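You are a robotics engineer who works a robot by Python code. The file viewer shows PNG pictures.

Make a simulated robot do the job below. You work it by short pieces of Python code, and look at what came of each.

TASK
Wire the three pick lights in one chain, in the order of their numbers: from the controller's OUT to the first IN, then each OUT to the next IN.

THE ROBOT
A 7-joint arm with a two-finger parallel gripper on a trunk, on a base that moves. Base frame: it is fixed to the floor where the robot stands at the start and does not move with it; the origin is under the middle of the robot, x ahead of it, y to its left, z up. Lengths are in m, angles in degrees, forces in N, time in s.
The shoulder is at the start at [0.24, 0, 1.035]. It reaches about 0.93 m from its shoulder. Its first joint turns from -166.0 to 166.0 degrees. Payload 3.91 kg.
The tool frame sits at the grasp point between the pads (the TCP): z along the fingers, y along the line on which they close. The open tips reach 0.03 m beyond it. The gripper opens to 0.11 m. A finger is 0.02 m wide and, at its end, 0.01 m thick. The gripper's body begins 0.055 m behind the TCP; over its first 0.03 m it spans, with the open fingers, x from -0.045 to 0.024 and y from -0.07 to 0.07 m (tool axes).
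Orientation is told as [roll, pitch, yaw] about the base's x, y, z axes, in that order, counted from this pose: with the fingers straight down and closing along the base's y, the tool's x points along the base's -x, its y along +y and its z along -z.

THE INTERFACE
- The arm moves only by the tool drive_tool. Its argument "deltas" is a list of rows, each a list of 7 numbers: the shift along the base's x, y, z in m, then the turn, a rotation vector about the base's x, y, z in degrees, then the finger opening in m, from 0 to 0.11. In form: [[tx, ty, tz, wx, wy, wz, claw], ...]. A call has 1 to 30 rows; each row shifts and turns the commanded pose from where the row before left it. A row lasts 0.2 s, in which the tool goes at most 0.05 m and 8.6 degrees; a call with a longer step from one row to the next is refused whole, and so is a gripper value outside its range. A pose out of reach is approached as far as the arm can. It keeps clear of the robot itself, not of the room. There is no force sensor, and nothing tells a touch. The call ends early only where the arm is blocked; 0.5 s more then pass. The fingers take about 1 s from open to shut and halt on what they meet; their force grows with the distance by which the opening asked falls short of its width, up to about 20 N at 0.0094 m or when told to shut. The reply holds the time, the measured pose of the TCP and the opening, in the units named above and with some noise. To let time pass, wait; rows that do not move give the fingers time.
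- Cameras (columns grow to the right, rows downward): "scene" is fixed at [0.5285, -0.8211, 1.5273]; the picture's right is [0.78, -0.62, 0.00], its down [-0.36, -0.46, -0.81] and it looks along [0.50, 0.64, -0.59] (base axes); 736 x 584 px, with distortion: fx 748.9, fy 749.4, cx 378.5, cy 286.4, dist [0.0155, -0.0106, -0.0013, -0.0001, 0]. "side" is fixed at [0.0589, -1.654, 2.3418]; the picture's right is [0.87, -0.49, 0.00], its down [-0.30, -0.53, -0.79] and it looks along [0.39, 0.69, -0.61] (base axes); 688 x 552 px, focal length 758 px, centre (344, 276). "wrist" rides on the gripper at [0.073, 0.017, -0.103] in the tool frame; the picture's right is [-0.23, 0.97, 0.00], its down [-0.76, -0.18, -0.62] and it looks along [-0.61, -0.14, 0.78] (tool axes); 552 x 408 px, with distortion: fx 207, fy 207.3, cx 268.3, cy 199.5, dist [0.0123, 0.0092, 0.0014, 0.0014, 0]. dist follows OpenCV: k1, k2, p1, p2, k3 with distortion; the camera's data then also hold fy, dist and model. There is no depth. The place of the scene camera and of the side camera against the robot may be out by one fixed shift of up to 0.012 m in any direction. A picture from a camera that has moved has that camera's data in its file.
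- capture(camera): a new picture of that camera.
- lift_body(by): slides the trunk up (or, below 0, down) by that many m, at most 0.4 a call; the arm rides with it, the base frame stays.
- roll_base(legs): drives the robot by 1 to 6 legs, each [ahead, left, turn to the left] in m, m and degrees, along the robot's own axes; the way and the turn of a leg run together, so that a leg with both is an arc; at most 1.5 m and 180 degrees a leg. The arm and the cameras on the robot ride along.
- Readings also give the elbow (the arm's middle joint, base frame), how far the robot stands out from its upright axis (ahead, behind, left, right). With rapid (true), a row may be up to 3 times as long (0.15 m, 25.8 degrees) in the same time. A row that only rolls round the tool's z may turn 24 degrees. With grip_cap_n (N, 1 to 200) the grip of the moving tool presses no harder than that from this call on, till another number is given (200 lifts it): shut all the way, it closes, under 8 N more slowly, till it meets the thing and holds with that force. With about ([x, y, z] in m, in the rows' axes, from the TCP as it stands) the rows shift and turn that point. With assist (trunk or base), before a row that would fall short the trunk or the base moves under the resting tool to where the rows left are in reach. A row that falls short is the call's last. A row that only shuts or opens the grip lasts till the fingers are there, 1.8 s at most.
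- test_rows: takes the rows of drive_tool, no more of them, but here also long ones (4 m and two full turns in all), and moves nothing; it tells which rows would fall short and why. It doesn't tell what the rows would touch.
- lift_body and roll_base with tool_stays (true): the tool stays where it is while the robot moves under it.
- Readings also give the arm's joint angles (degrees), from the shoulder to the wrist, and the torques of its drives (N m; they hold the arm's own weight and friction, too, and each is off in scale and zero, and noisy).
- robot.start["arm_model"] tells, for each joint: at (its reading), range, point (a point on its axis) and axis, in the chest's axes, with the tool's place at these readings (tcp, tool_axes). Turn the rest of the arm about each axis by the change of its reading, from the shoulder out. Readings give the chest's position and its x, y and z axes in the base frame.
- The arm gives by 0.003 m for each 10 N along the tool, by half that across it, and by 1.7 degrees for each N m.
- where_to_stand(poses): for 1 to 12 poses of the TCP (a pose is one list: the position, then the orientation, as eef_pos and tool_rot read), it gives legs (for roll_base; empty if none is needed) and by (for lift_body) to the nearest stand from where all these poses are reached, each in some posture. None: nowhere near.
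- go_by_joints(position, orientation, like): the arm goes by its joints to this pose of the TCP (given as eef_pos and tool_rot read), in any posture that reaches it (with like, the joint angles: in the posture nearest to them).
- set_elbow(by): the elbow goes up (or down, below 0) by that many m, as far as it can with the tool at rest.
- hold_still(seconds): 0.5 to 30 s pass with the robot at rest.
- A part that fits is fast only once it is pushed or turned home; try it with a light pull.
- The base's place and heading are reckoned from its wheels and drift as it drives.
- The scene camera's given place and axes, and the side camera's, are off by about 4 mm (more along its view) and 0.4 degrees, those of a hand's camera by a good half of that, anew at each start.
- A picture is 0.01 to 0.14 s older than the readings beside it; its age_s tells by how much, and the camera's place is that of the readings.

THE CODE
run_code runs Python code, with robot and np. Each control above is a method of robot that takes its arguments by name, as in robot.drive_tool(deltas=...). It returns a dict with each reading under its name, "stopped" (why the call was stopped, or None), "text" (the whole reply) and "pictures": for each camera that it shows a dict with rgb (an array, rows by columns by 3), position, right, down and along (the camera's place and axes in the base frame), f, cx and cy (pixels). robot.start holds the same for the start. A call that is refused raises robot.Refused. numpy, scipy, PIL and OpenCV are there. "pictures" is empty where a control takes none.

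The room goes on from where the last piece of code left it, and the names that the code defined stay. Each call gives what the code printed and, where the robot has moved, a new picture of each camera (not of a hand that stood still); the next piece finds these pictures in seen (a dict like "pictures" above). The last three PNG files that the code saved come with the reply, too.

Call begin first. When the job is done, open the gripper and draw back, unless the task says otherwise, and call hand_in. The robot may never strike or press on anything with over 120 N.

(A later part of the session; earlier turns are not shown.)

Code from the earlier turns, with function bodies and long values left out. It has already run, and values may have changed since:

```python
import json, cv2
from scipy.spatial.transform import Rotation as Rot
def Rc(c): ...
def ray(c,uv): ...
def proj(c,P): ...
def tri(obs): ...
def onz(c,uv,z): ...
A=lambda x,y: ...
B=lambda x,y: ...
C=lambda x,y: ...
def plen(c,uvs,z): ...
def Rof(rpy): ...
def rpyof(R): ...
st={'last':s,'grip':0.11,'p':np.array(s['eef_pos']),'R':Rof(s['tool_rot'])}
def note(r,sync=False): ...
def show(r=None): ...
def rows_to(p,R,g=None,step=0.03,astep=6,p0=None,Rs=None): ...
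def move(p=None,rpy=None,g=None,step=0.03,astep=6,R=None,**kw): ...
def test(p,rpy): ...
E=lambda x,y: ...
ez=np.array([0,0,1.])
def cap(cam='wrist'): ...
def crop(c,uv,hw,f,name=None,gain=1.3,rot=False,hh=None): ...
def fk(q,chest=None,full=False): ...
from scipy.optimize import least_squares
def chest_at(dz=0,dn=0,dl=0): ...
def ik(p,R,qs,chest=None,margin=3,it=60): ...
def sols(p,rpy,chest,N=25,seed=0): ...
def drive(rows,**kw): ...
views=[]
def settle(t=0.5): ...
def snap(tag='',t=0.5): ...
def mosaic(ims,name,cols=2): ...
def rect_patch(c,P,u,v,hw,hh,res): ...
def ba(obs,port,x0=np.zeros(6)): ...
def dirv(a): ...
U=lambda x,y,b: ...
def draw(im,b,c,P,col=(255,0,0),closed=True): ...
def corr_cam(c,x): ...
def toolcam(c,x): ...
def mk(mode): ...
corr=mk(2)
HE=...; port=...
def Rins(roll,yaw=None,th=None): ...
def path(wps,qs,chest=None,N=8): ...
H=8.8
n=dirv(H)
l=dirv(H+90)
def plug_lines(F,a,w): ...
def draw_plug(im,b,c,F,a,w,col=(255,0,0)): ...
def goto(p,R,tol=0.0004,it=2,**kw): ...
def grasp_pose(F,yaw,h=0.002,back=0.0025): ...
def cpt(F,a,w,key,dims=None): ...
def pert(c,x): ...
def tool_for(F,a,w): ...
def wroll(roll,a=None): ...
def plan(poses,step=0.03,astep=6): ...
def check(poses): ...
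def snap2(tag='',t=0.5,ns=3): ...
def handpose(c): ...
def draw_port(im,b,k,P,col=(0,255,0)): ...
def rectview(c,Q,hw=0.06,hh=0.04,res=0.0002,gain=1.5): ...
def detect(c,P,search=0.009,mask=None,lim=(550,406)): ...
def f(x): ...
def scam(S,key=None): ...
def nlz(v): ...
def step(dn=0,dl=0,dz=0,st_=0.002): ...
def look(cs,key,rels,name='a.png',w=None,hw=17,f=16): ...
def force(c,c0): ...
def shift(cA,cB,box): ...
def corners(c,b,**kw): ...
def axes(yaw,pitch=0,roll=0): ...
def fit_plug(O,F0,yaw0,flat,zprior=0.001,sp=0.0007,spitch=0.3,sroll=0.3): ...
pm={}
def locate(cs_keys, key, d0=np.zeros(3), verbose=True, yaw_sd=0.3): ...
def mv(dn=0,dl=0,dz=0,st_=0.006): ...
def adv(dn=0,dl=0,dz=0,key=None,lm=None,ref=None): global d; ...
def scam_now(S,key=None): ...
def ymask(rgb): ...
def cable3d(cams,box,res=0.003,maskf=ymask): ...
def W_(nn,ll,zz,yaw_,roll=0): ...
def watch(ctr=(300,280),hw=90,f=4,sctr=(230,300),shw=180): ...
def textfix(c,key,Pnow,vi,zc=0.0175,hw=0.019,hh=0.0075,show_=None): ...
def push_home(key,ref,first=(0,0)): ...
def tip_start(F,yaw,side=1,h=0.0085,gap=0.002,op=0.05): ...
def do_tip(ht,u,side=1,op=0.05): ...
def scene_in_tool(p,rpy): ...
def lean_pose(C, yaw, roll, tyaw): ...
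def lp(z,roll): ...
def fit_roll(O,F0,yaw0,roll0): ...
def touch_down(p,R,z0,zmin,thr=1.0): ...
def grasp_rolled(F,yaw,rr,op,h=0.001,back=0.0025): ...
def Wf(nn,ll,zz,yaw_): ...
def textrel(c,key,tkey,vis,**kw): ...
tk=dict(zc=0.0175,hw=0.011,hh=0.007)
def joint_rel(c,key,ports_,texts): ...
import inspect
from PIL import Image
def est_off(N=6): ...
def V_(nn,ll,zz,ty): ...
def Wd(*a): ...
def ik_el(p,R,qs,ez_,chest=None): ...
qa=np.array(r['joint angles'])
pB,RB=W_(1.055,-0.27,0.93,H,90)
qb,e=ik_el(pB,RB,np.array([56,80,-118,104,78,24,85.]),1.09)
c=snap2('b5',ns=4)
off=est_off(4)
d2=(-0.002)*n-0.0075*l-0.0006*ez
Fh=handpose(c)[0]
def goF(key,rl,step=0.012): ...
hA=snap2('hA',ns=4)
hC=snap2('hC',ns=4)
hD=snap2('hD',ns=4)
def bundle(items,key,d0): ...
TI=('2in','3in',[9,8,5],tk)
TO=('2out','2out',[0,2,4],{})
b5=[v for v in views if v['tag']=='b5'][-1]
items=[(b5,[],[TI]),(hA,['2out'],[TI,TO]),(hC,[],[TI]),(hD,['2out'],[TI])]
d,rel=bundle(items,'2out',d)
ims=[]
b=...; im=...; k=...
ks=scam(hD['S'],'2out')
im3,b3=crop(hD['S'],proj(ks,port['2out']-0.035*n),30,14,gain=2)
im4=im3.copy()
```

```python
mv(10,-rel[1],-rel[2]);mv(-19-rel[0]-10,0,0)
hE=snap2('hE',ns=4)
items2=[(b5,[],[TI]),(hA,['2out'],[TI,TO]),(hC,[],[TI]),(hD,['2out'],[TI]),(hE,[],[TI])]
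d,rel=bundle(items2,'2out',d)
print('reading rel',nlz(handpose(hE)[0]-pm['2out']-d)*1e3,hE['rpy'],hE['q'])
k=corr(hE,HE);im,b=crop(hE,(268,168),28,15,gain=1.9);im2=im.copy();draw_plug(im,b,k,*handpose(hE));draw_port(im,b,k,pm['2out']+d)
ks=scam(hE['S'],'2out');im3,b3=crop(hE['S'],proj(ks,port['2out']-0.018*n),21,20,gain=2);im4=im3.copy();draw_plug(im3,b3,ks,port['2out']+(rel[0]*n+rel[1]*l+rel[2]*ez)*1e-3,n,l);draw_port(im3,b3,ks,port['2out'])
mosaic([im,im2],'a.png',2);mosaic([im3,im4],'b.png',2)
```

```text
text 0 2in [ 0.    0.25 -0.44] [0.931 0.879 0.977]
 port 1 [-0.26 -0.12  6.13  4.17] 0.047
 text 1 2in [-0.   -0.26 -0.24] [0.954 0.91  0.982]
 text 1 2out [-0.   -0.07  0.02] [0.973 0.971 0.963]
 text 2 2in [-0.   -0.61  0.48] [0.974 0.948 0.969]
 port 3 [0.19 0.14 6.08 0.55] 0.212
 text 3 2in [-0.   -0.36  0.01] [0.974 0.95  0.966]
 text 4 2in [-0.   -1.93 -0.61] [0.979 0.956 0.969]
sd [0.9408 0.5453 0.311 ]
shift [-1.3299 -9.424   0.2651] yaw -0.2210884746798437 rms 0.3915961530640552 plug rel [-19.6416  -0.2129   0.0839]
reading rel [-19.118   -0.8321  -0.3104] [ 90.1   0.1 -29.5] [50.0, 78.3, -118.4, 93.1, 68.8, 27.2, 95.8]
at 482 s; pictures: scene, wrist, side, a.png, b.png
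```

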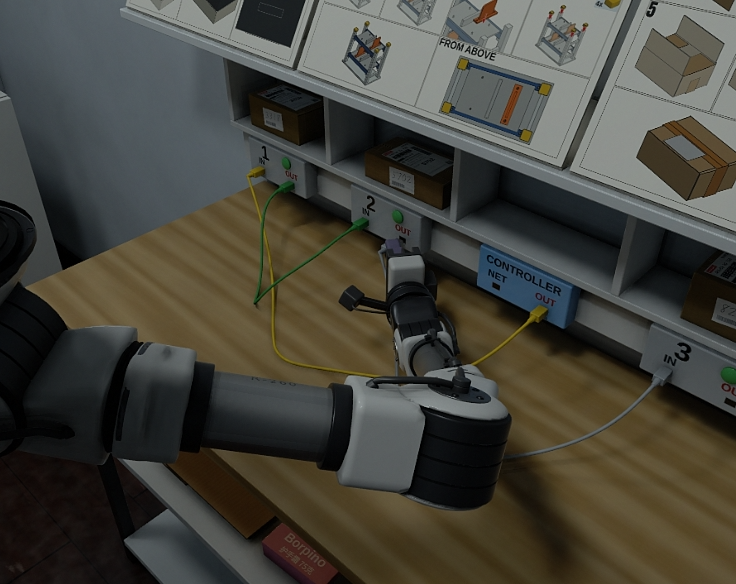

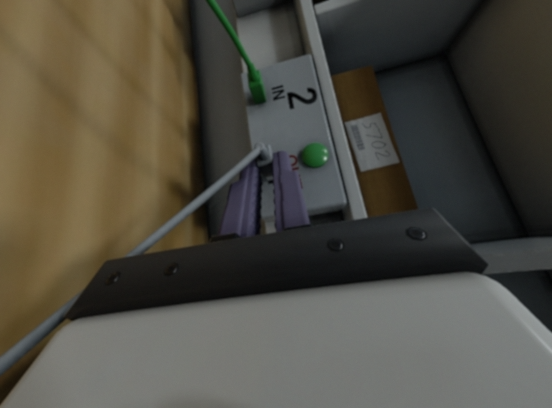

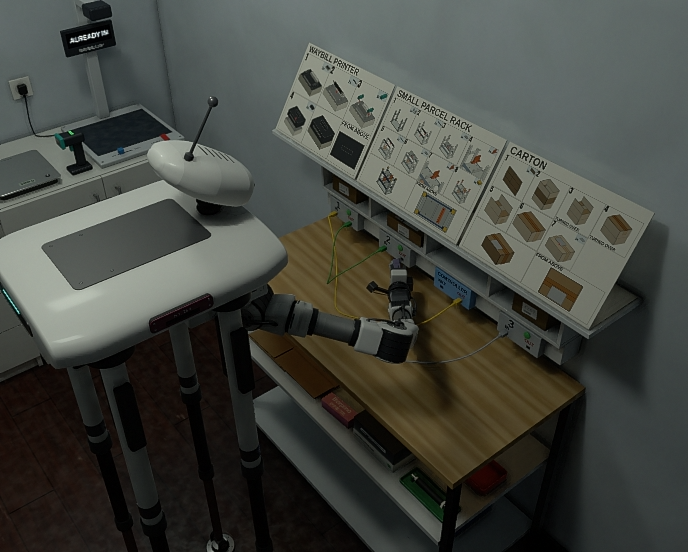

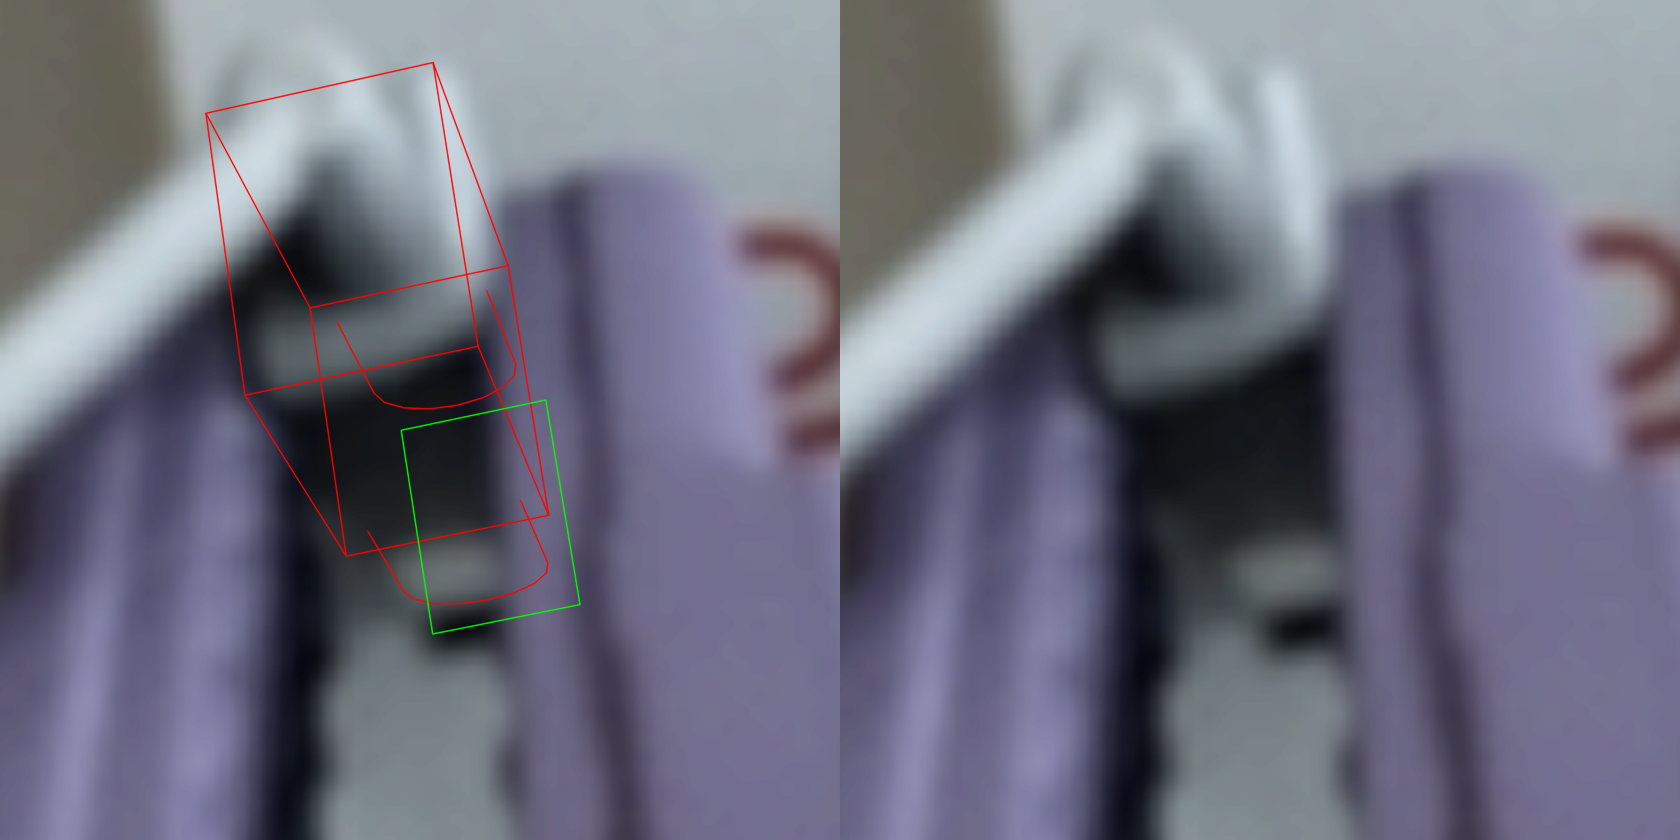

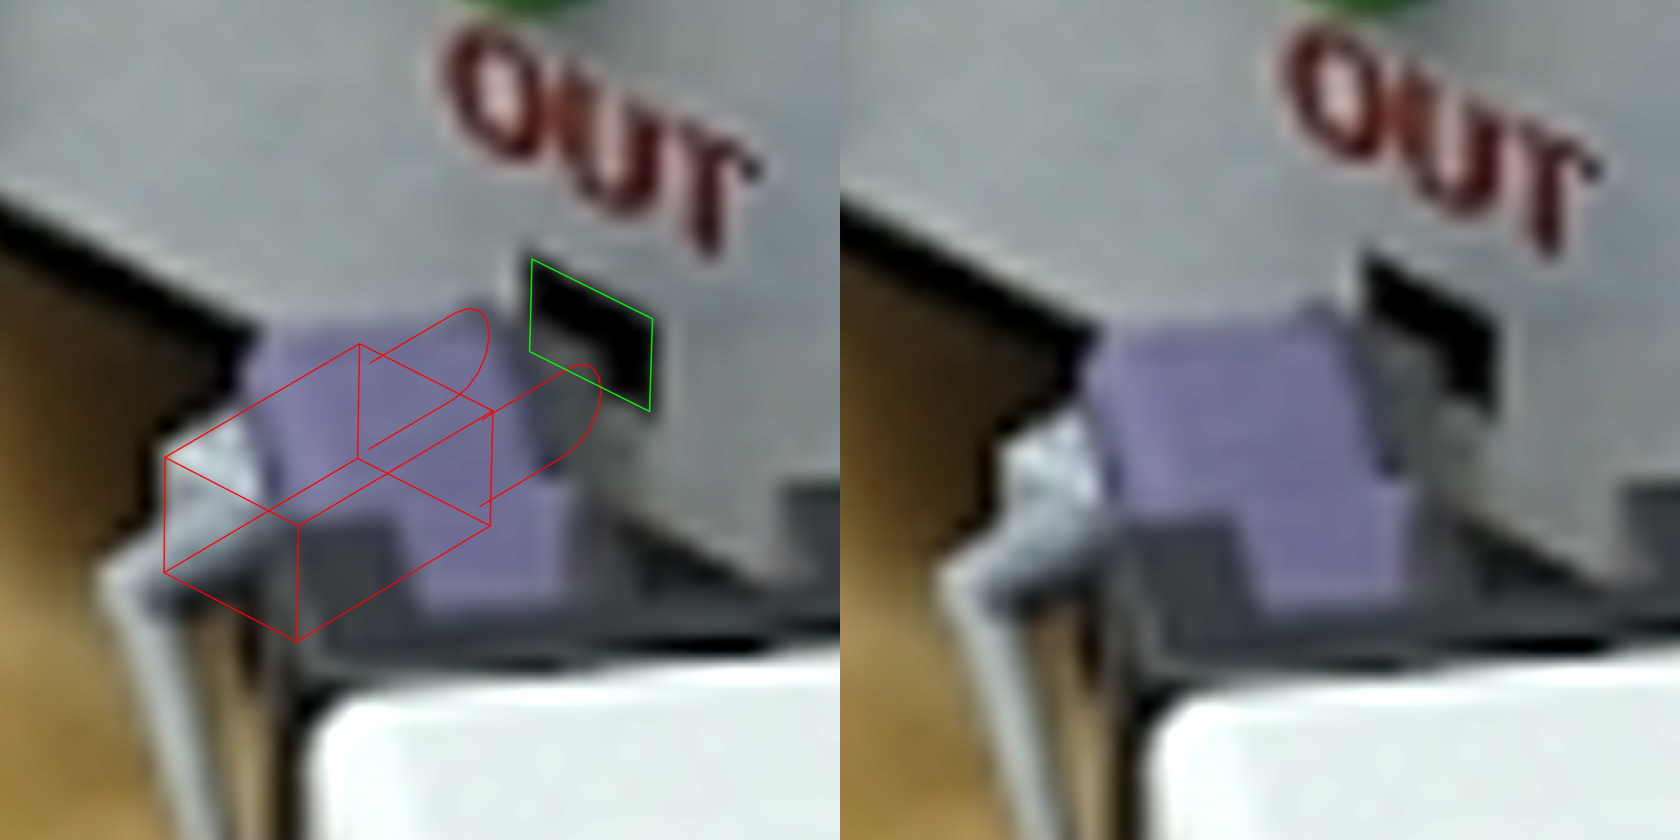

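```python
ref=adv(3,-0.1,-0.4,key='2out')
cs=[]
for i in range(4):
    x=adv(2,key='2out',ref=ref);cs.append(x)
    if x['F'][0]>7: break
ims=[]
for x in [ref,cs[1] if len(cs)>1 else cs[0],cs[-1]]:
    ks=scam(x['S'],'2out');ims.append(crop(x['S'],proj(ks,port['2out']-0.012*n),18,16,gain=2)[0])
for x in [ref,cs[1] if len(cs)>1 else cs[0],cs[-1]]:
    ims.append(crop(x,(268,168),36,8,gain=2)[0])
mosaic(ims,'a.png',3)
```

```text
step 3 -0.1 -0.4 F [0. 0. 0.] w 0.0108 | meas rel [-15.5133   0.2289  -0.7104]
step 2 0 0 F [0.5 0.  0.1] w 0.0108 | meas rel [-14.3968  -1.057   -0.1104]
step 2 0 0 F [ 1.4 -0.3 -0.1] w 0.0108 | meas rel [-11.8801  -0.7947   0.502 ]
step 2 0 0 F [ 2.8 -0.6  0.1] w 0.0108 | meas rel [-10.3429   0.3271   1.002 ]
step 2 0 0 F [ 3.3 -0.1 -0. ] w 0.0108 | meas rel [-9.1048 -0.516  -0.498 ]
at 487 s; pictures: scene, wrist, side, a.png
```

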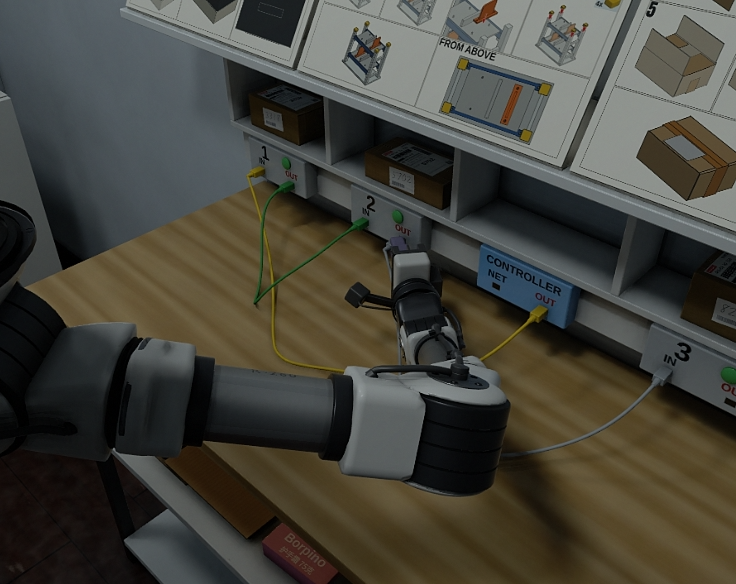

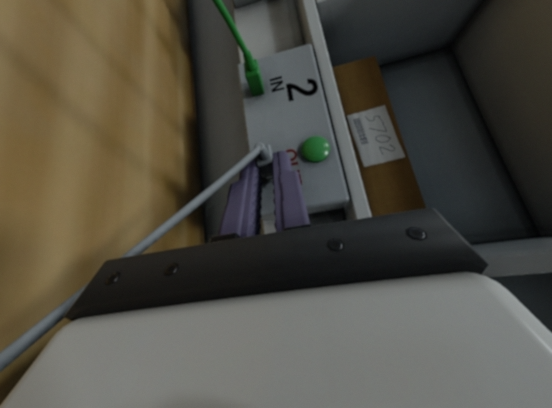

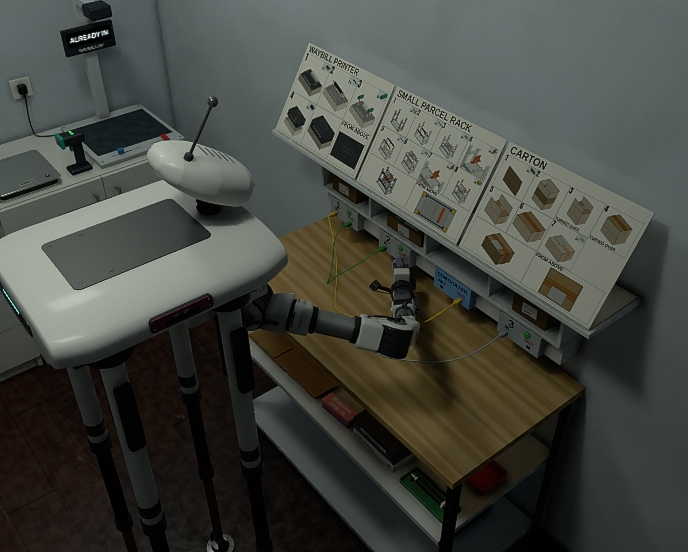

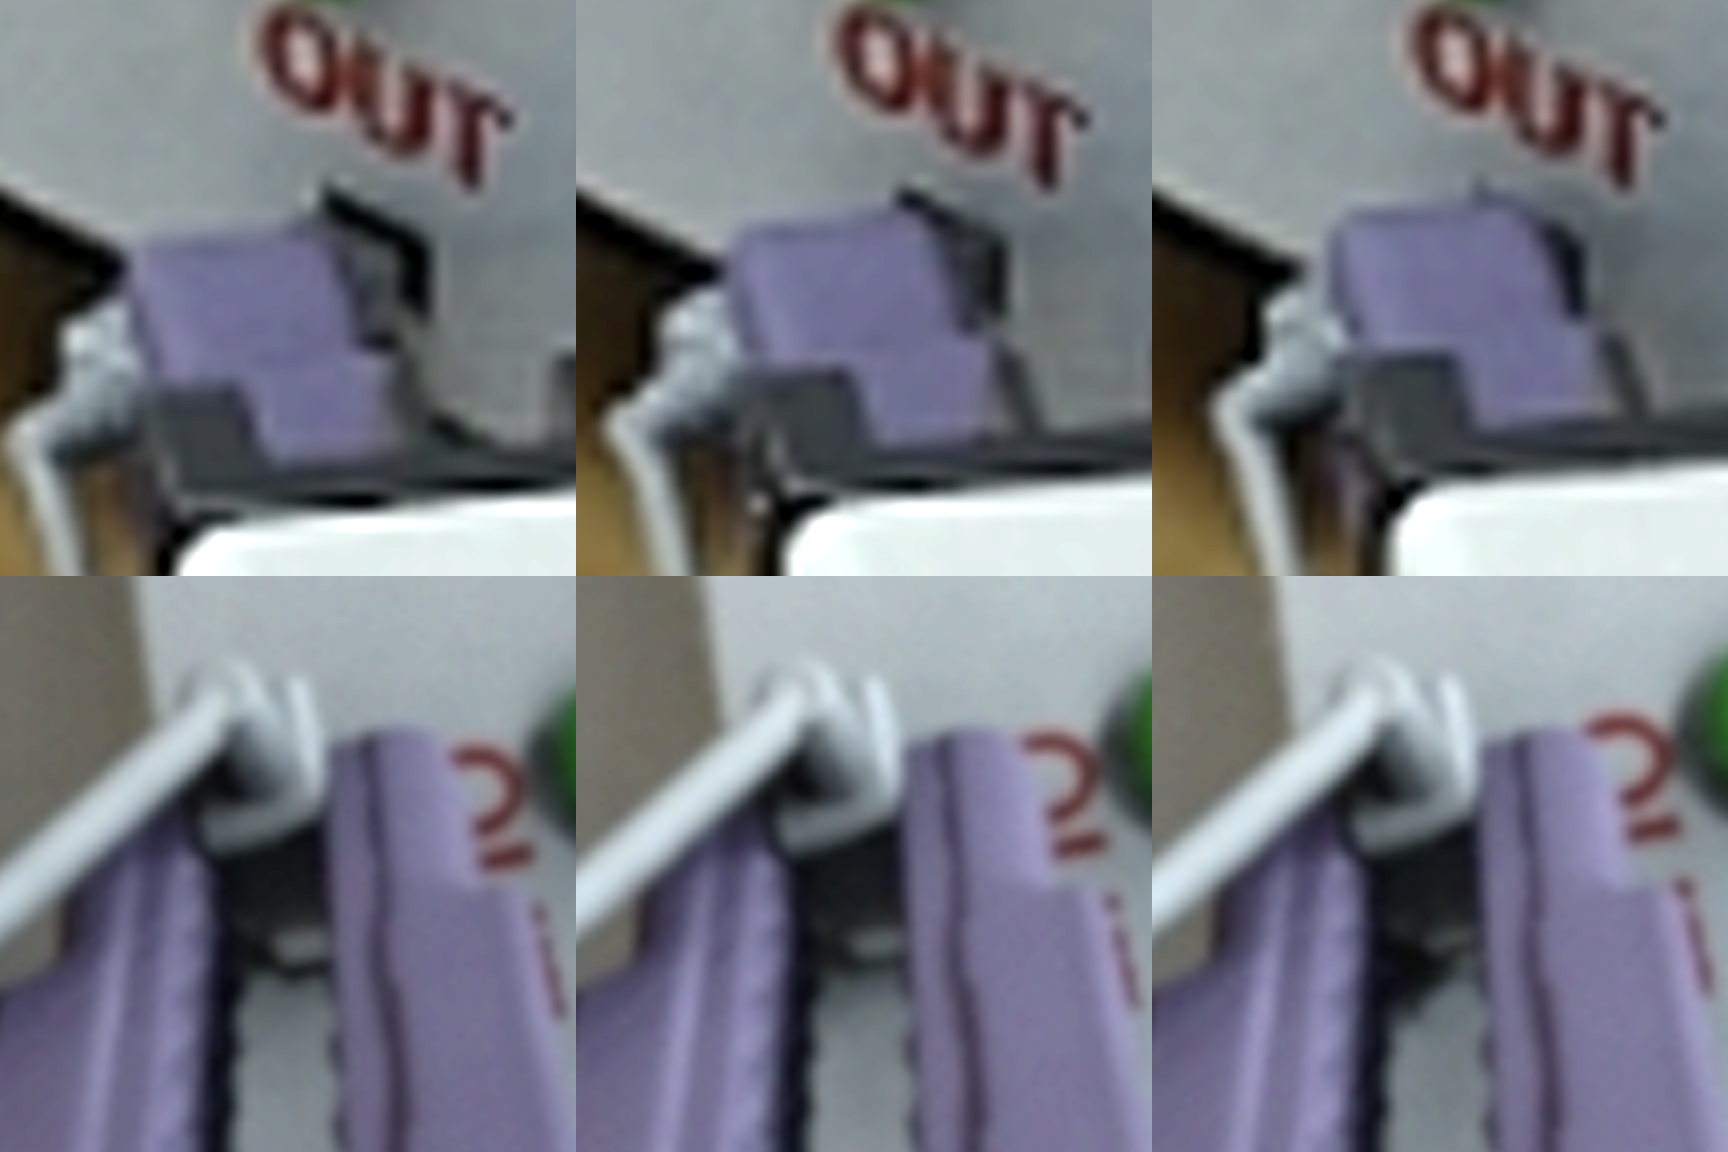

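```python
cs=push_home('2out',ref,(0,0))
ims=[]
for x in [cs[len(cs)//2],cs[-2],cs[-1]]:
    ks=scam(x['S'],'2out');im,bs=crop(x['S'],proj(ks,port['2out']-0.012*n),18,16,gain=2);
    if x is cs[-1]: draw_plug(im,bs,ks,port['2out'],n,l)
    ims.append(im)
for x in [cs[len(cs)//2],cs[-2],cs[-1]]:
    ims.append(crop(x,(278,168),48,6,gain=2)[0])
mosaic(ims,'a.png',3)
```

```text
step 2 0 0 F [ 5.2 -0.1  0.2] w 0.0108 | meas rel [-9.2411 -0.71    0.302 ]
step 2 0 0 F [7.3 0.6 0.1] w 0.0108 | meas rel [-8.7469 -0.7865  0.302 ]
step 2 0 0 F [9.9 1.2 0.3] w 0.0108 | meas rel [-6.4346 -0.8544 -0.1104]
step 2 0 0 F [ 8.7  0.4 -0.5] w 0.0108 | meas rel [-4.2914  0.2745  0.9816]
step 2 0 0 F [ 9.9  0.4 -0.8] w 0.0108 | meas rel [-1.4639  0.242   0.894 ]
step 2 0 0 F [13.7  1.2  0.2] w 0.0108 | meas rel [-1.3636  0.2256  0.9692]
at 493 s; pictures: scene, wrist, side, a.png
```

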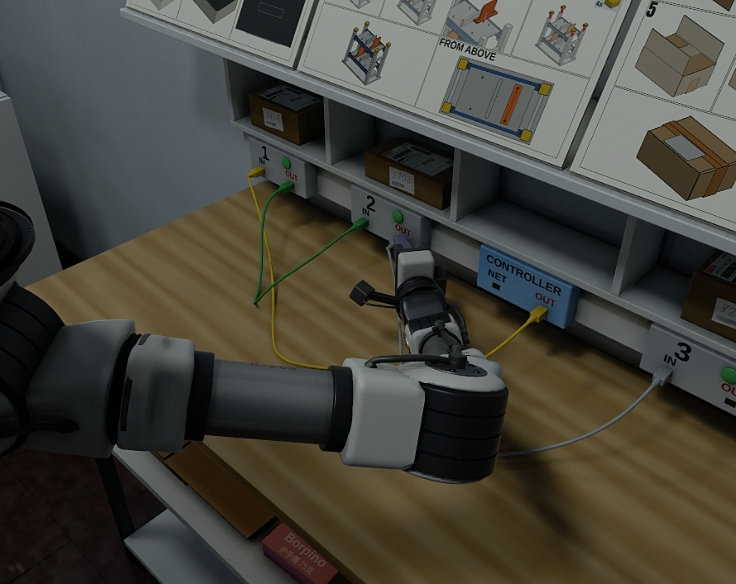

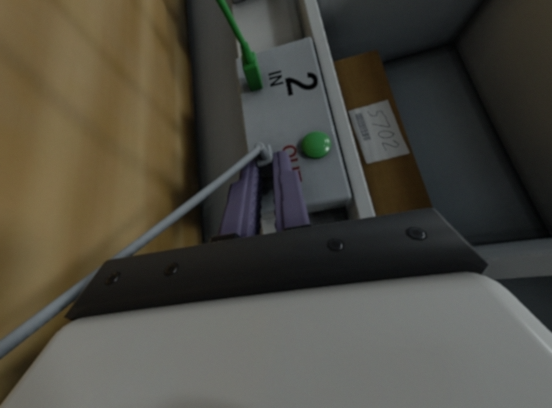

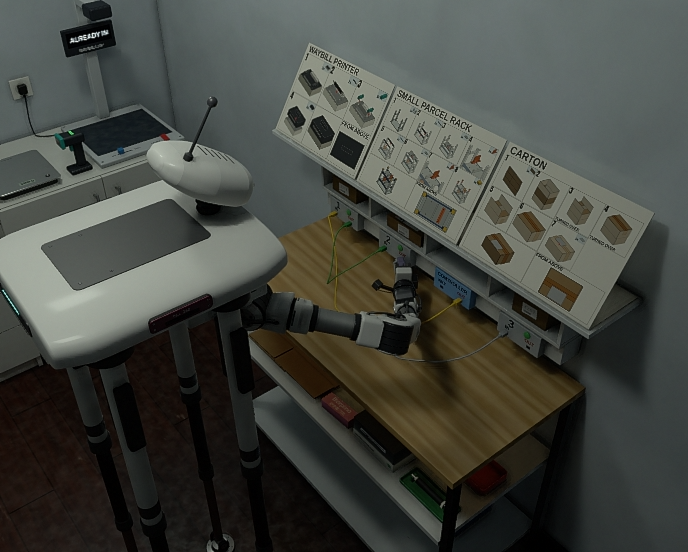

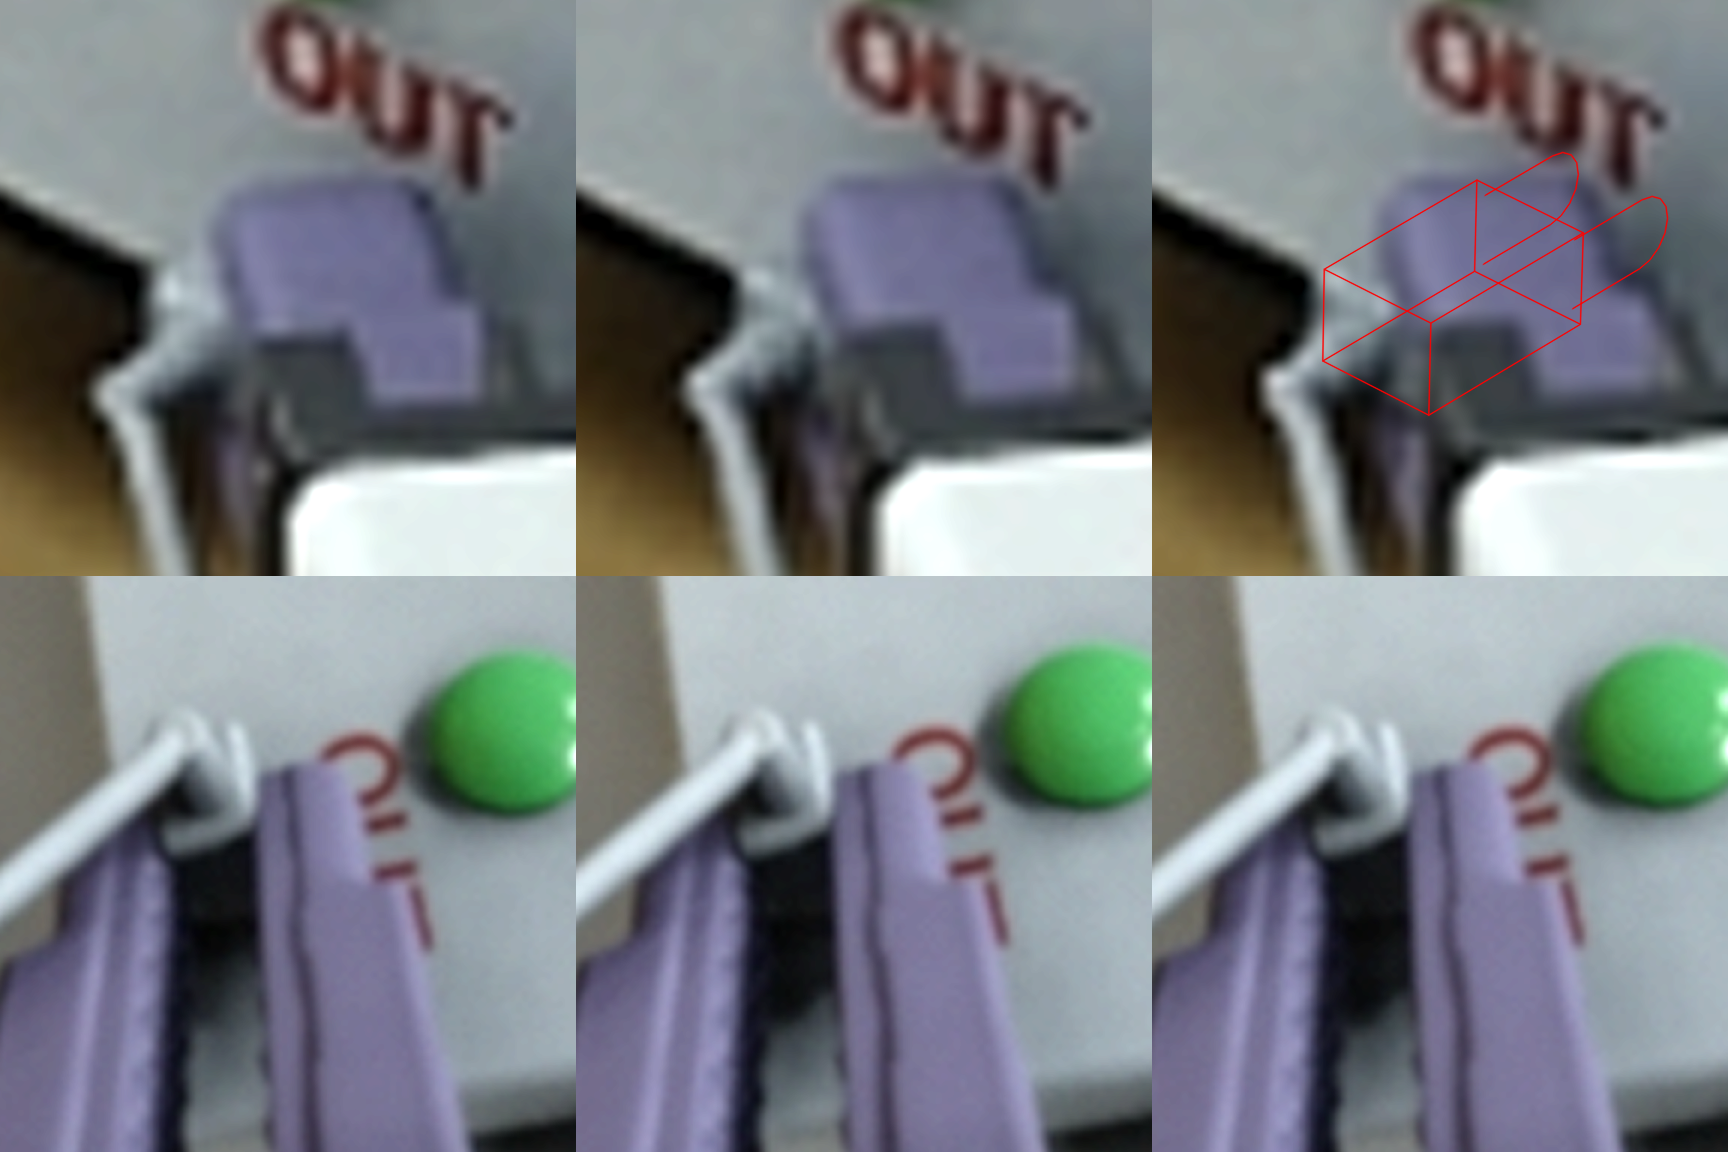

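```python
x0=adv(1.2,key='2out',ref=ref)
x1=adv(-6.8,key='2out',ref=ref)
x2=adv(-2.2,key='2out',ref=ref)
if x2['F'][0]>-1.8: x2=adv(-0.8,key='2out',ref=ref)
x3=adv(1.8,key='2out',ref=ref)
ims=[]
for x in [x0,x2,x3]:
    ks=scam(x['S'],'2out');im,bs=crop(x['S'],proj(ks,port['2out']-0.012*n),18,16,gain=2);draw_plug(im,bs,ks,port['2out'],n,l);ims.append(im)
mosaic(ims,'a.png',3)
```

```text
step 1.2 0 0 F [16.9  1.9  0.3] w 0.0108 | meas rel [-1.416   0.2651  0.8349]
step -6.8 0 0 F [-0.2 -1.1 -1.9] w 0.0108 | meas rel [-1.4421  0.2756  0.9363]
step -2.2 0 0 F [-5.4 -2.9 -0.8] w 0.0108 | meas rel [-1.4353  0.2888  0.9145]
step 1.8 0 0 F [-2.1 -1.9 -0.8] w 0.0108 | meas rel [-1.4409  0.277   0.902 ]
at 498 s; pictures: scene, wrist, side, a.png
```

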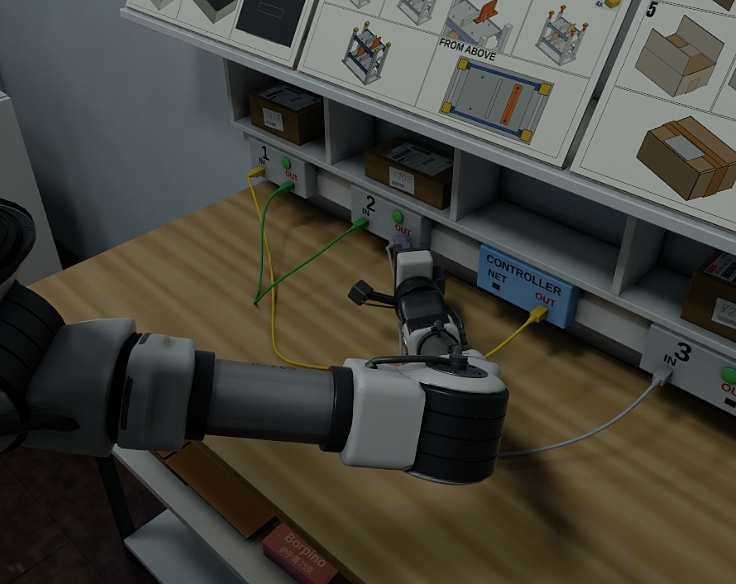

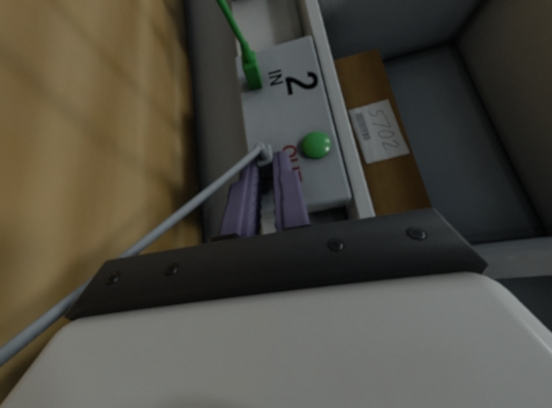

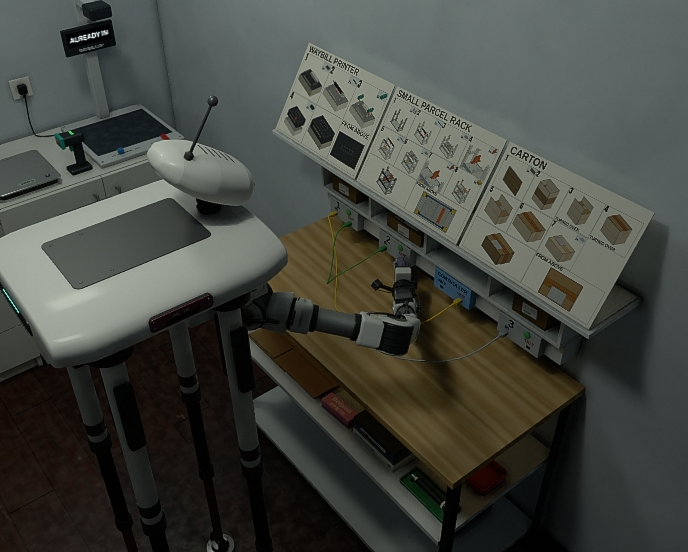

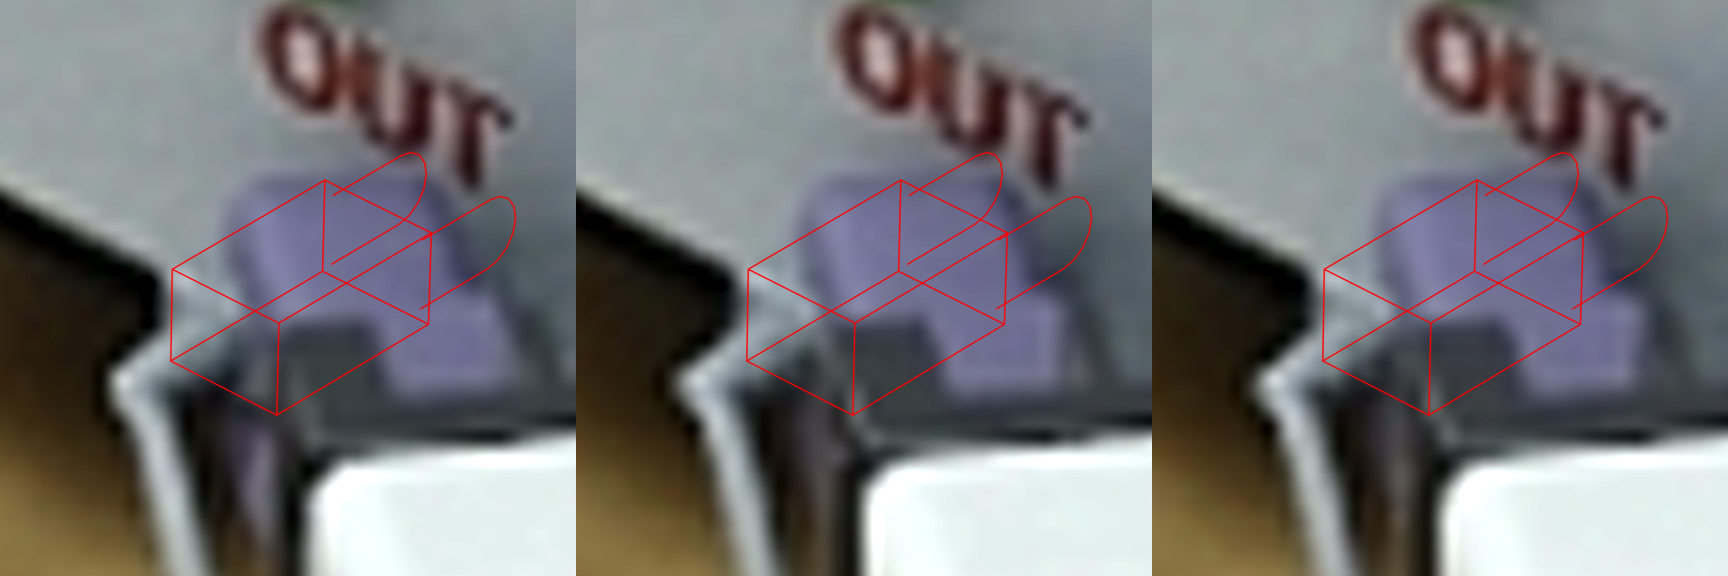

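```python
mv(0.5,0.2,0.2)
move(g=0.021);settle(0.5)
move(st['p']-st['R'][:,2]*0.032,step=0.008)
c1=snap2('r2',ns=4)
mv(-20,0,35,0.01)
c=snap2('r3',ns=4);print(c['q'],st['last']['elbow'])
ks=scam(c['S'],'2out');im,bs=crop(c['S'],proj(ks,port['2out']-0.012*n),18,16,gain=2);draw_plug(im,bs,ks,port['2out'],n,l)
mosaic([im,crop(c1,(268,158),48,6,gain=2)[0],crop(c,(248,158),48,6,gain=2)[0]],'a.png',3)
```

```text
[56.1, 82.1, -117.7, 100.6, 69.2, 25.6, 96.1] [0.7964, -0.5604, 1.0929]
at 503 s; pictures: scene, wrist, side, a.png
```

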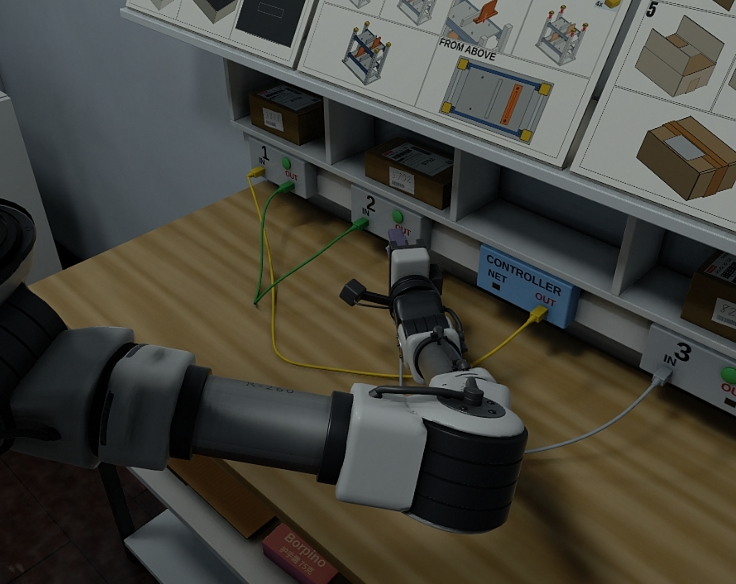

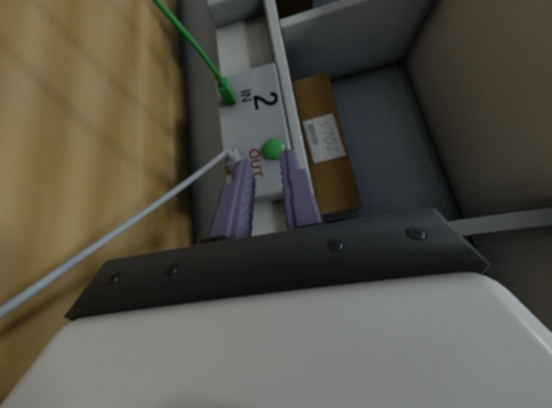

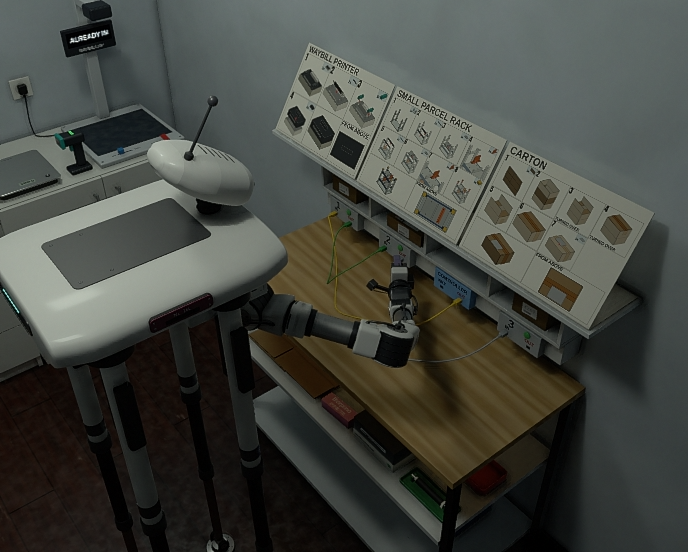

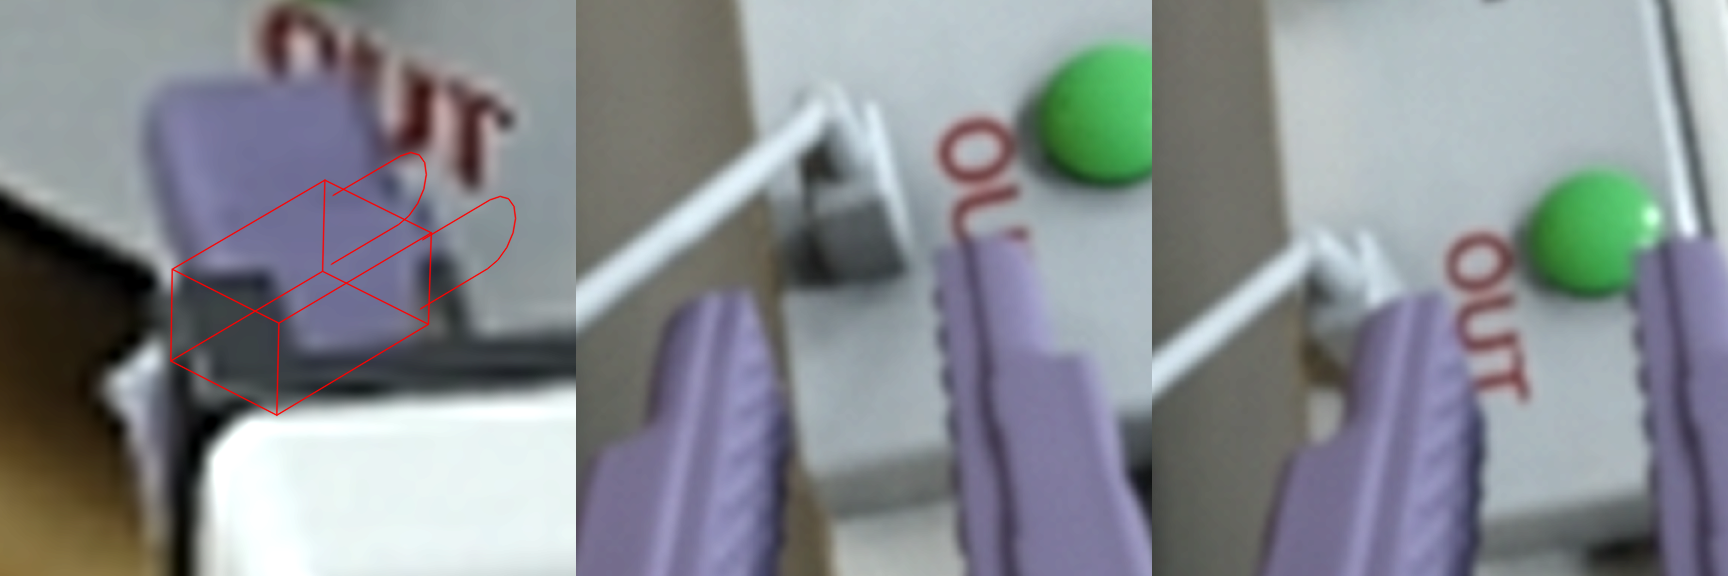

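```python
R0=st['R'].copy();p0=st['p'].copy()
poses=[(p0+0.035*ez-0.03*n,R0),(p0+0.05*ez-0.10*n-0.03*l,Rins(95,H,25)),(p0+0.06*ez-0.17*n-0.05*l,Rins(100,H,10))]
print(check(poses))
for q_,e_,el in path([(st['p'],st['R'])]+poses,st['last']['joint angles']): print(q_,e_,nlz(el))
```

```text
every row is in reach
[  62.   83. -114.  110.   73.   20.   92.] 0.0001 [ 0.6758 -0.6981  1.0982]
[  51.   34. -102.   94.   65.   89.  107.] 0.0001 [ 0.6315 -0.5307  0.8535]
[  68.   40. -121.  109.   65.   89.  116.] 0.0001 [ 0.5892 -0.5891  0.8675]
at 503 s; pictures: scene, wrist, side
```

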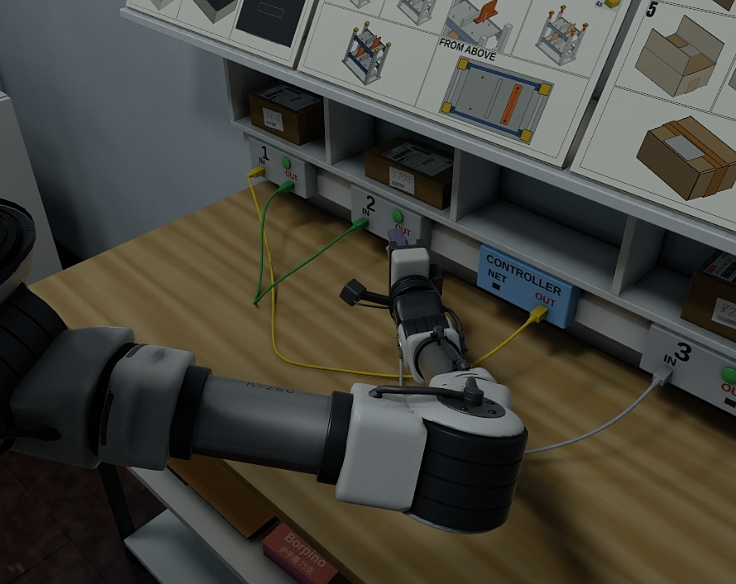

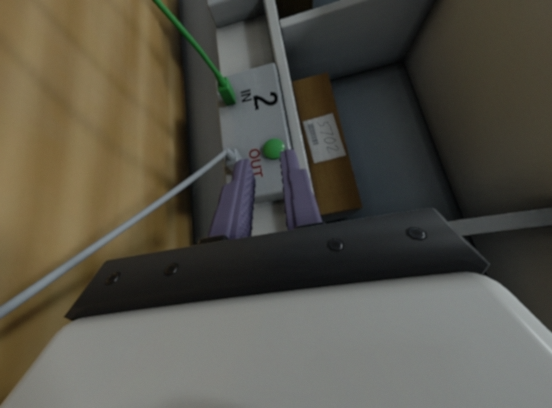

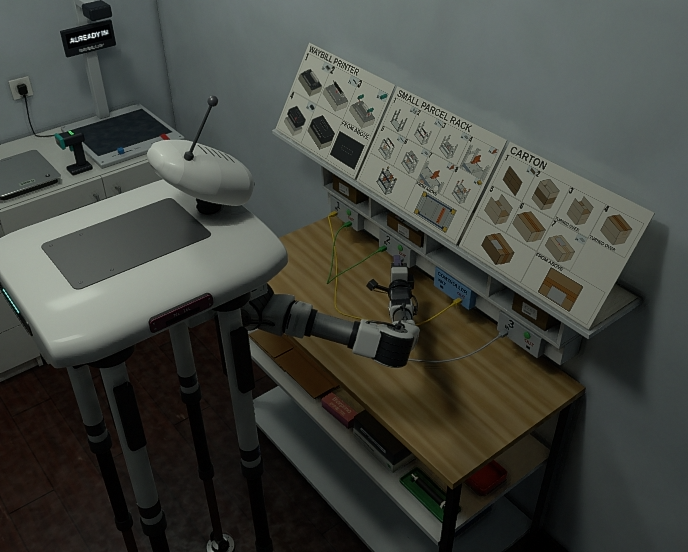

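```python
move(p0+0.035*ez-0.035*n,step=0.012)
qa=np.array(st['last']['joint angles'])
pB,RB=0.95*n-0.34*l+1.0*ez,Rins(30,H,30)
qb,e=ik_el(pB,RB,np.array([64.3,76.0,-95.5,122.6,53.9,-43.4,80.8]),1.10);print(qa,np.round(qb),e)
for t in np.linspace(0,1,7):
    p_,R_,J,ax=fk(qa+(qb-qa)*t,None,True);print(round(t,2),nlz(p_+R_[:,2]*0.03),nlz(J[5]),nlz(J[3]))
```

```text
STOPPED/SHORT None 0.0010843603252954144 93.83503251850752 time_s: 504.3
eef_pos: [1.0655, -0.1363, 0.9647]
tool_rot: [90.1, 0.0, -29.6]
gripper_width: 0.021
joint angles: [62.6, 82.7, -114.5, 110.7, 73.7, 20.0, 90.0]
joint torques: [0.64, 15.21, 8.53, 2.32, 0.09, 0.87, -0.06]
elbow: [0.7699, -0.5879, 1.0962]
joints allow a turn about the tool's z of: [80.0, -360.0]
trunk travel left (down, up): [-0.671, 0.012]
robot x, y, heading: [0.2988, -0.3501, 8.3]
stands out: [0.814, 0.34, 0.34, 0.371]
chest position: [0.4394, -0.3324, 1.1555]
chest axes: [[0.9904, 0.1384, -0.0001], [-0.1384, 0.9904, 0.0], [0.0001, 0.0, 1.0]]
Traceback (most recent call last):
  File "code128", line 1, in <module>
    move(p0+0.035*ez-0.035*n,step=0.012)
    ~~~~^^^^^^^^^^^^^^^^^^^^^^^^^^^^^^^^
  File "code4", line 34, in move
    return drive(rows_to(p,R,g,step,astep),**kw)
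  File "code13", line 14, in drive
    print('STOPPED/SHORT',r['stopped'],dev,ad,r['text']);note(r,True);raise RuntimeError('short')
                                                                      ^^^^^^^^^^^^^^^^^^^^^^^^^^^
RuntimeError: short
at 504 s; pictures: scene, wrist, side
```

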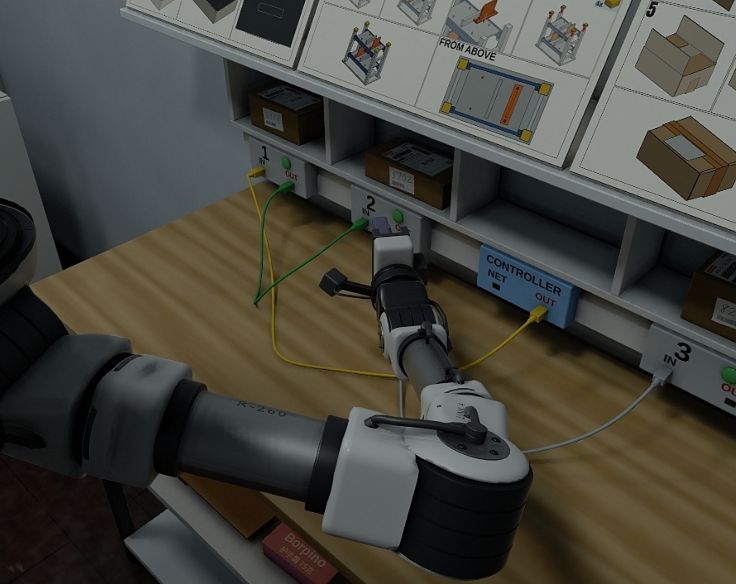

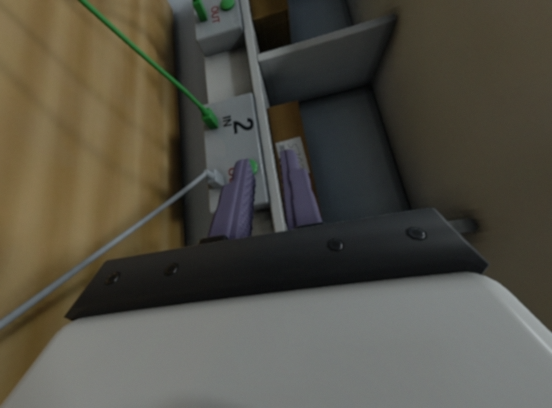

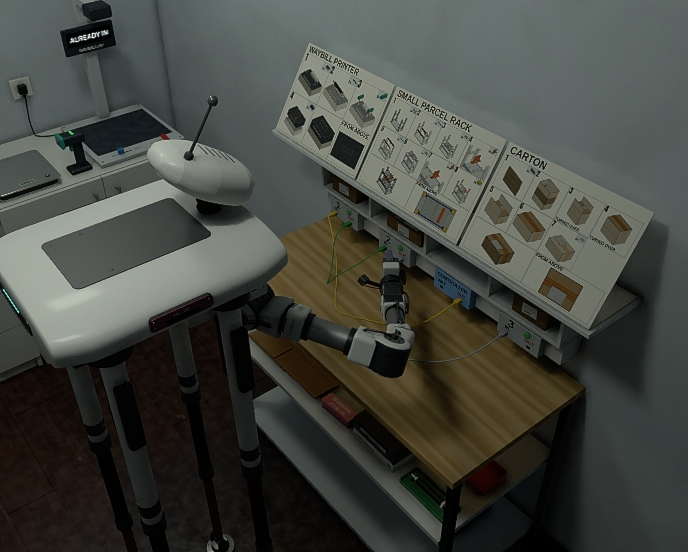

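```python
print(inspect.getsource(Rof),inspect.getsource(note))
R0=np.diag([-1.,1.,-1.])
r=settle(0.5);note(r,True)
pf,Rf=fk(r['joint angles']);print('model check',np.linalg.norm(pf-st['p']),np.degrees(Rot.from_matrix(Rf@st['R'].T).magnitude()),st['grip'])
qa=np.array(st['last']['joint angles'])
pB,RB=0.95*n-0.34*l+1.0*ez,Rins(30,H,30)
qb,e=ik_el(pB,RB,np.array([64.3,76.0,-95.5,122.6,53.9,-43.4,80.8]),1.10);print(qa,np.round(qb),e,rpyof(RB))
for t in np.linspace(0,1,7):
    p_,R_,J,ax=fk(qa+(qb-qa)*t,None,True);print(round(t,2),nlz(p_+R_[:,2]*0.03),nlz(J[5]),nlz(J[3]))
```

```text
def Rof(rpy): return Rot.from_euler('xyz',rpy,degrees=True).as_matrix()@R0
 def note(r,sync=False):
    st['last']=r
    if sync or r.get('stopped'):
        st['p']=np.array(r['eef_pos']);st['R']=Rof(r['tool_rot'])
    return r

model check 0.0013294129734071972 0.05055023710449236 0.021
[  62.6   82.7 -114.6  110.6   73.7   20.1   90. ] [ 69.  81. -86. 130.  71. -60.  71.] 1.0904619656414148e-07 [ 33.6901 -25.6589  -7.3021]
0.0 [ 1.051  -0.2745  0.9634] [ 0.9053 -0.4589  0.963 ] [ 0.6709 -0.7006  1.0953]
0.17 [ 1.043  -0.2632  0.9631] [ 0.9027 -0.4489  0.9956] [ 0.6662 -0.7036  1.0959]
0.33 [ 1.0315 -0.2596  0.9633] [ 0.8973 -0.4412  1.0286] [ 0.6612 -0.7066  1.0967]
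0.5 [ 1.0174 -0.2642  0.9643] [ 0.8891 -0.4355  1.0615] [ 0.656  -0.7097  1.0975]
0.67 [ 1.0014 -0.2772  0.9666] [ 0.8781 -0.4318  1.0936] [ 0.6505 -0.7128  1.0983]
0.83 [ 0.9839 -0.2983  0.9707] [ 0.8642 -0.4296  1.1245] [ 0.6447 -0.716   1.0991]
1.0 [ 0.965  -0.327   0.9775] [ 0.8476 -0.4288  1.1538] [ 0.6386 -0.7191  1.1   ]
at 505 s; pictures: scene, wrist, side
```

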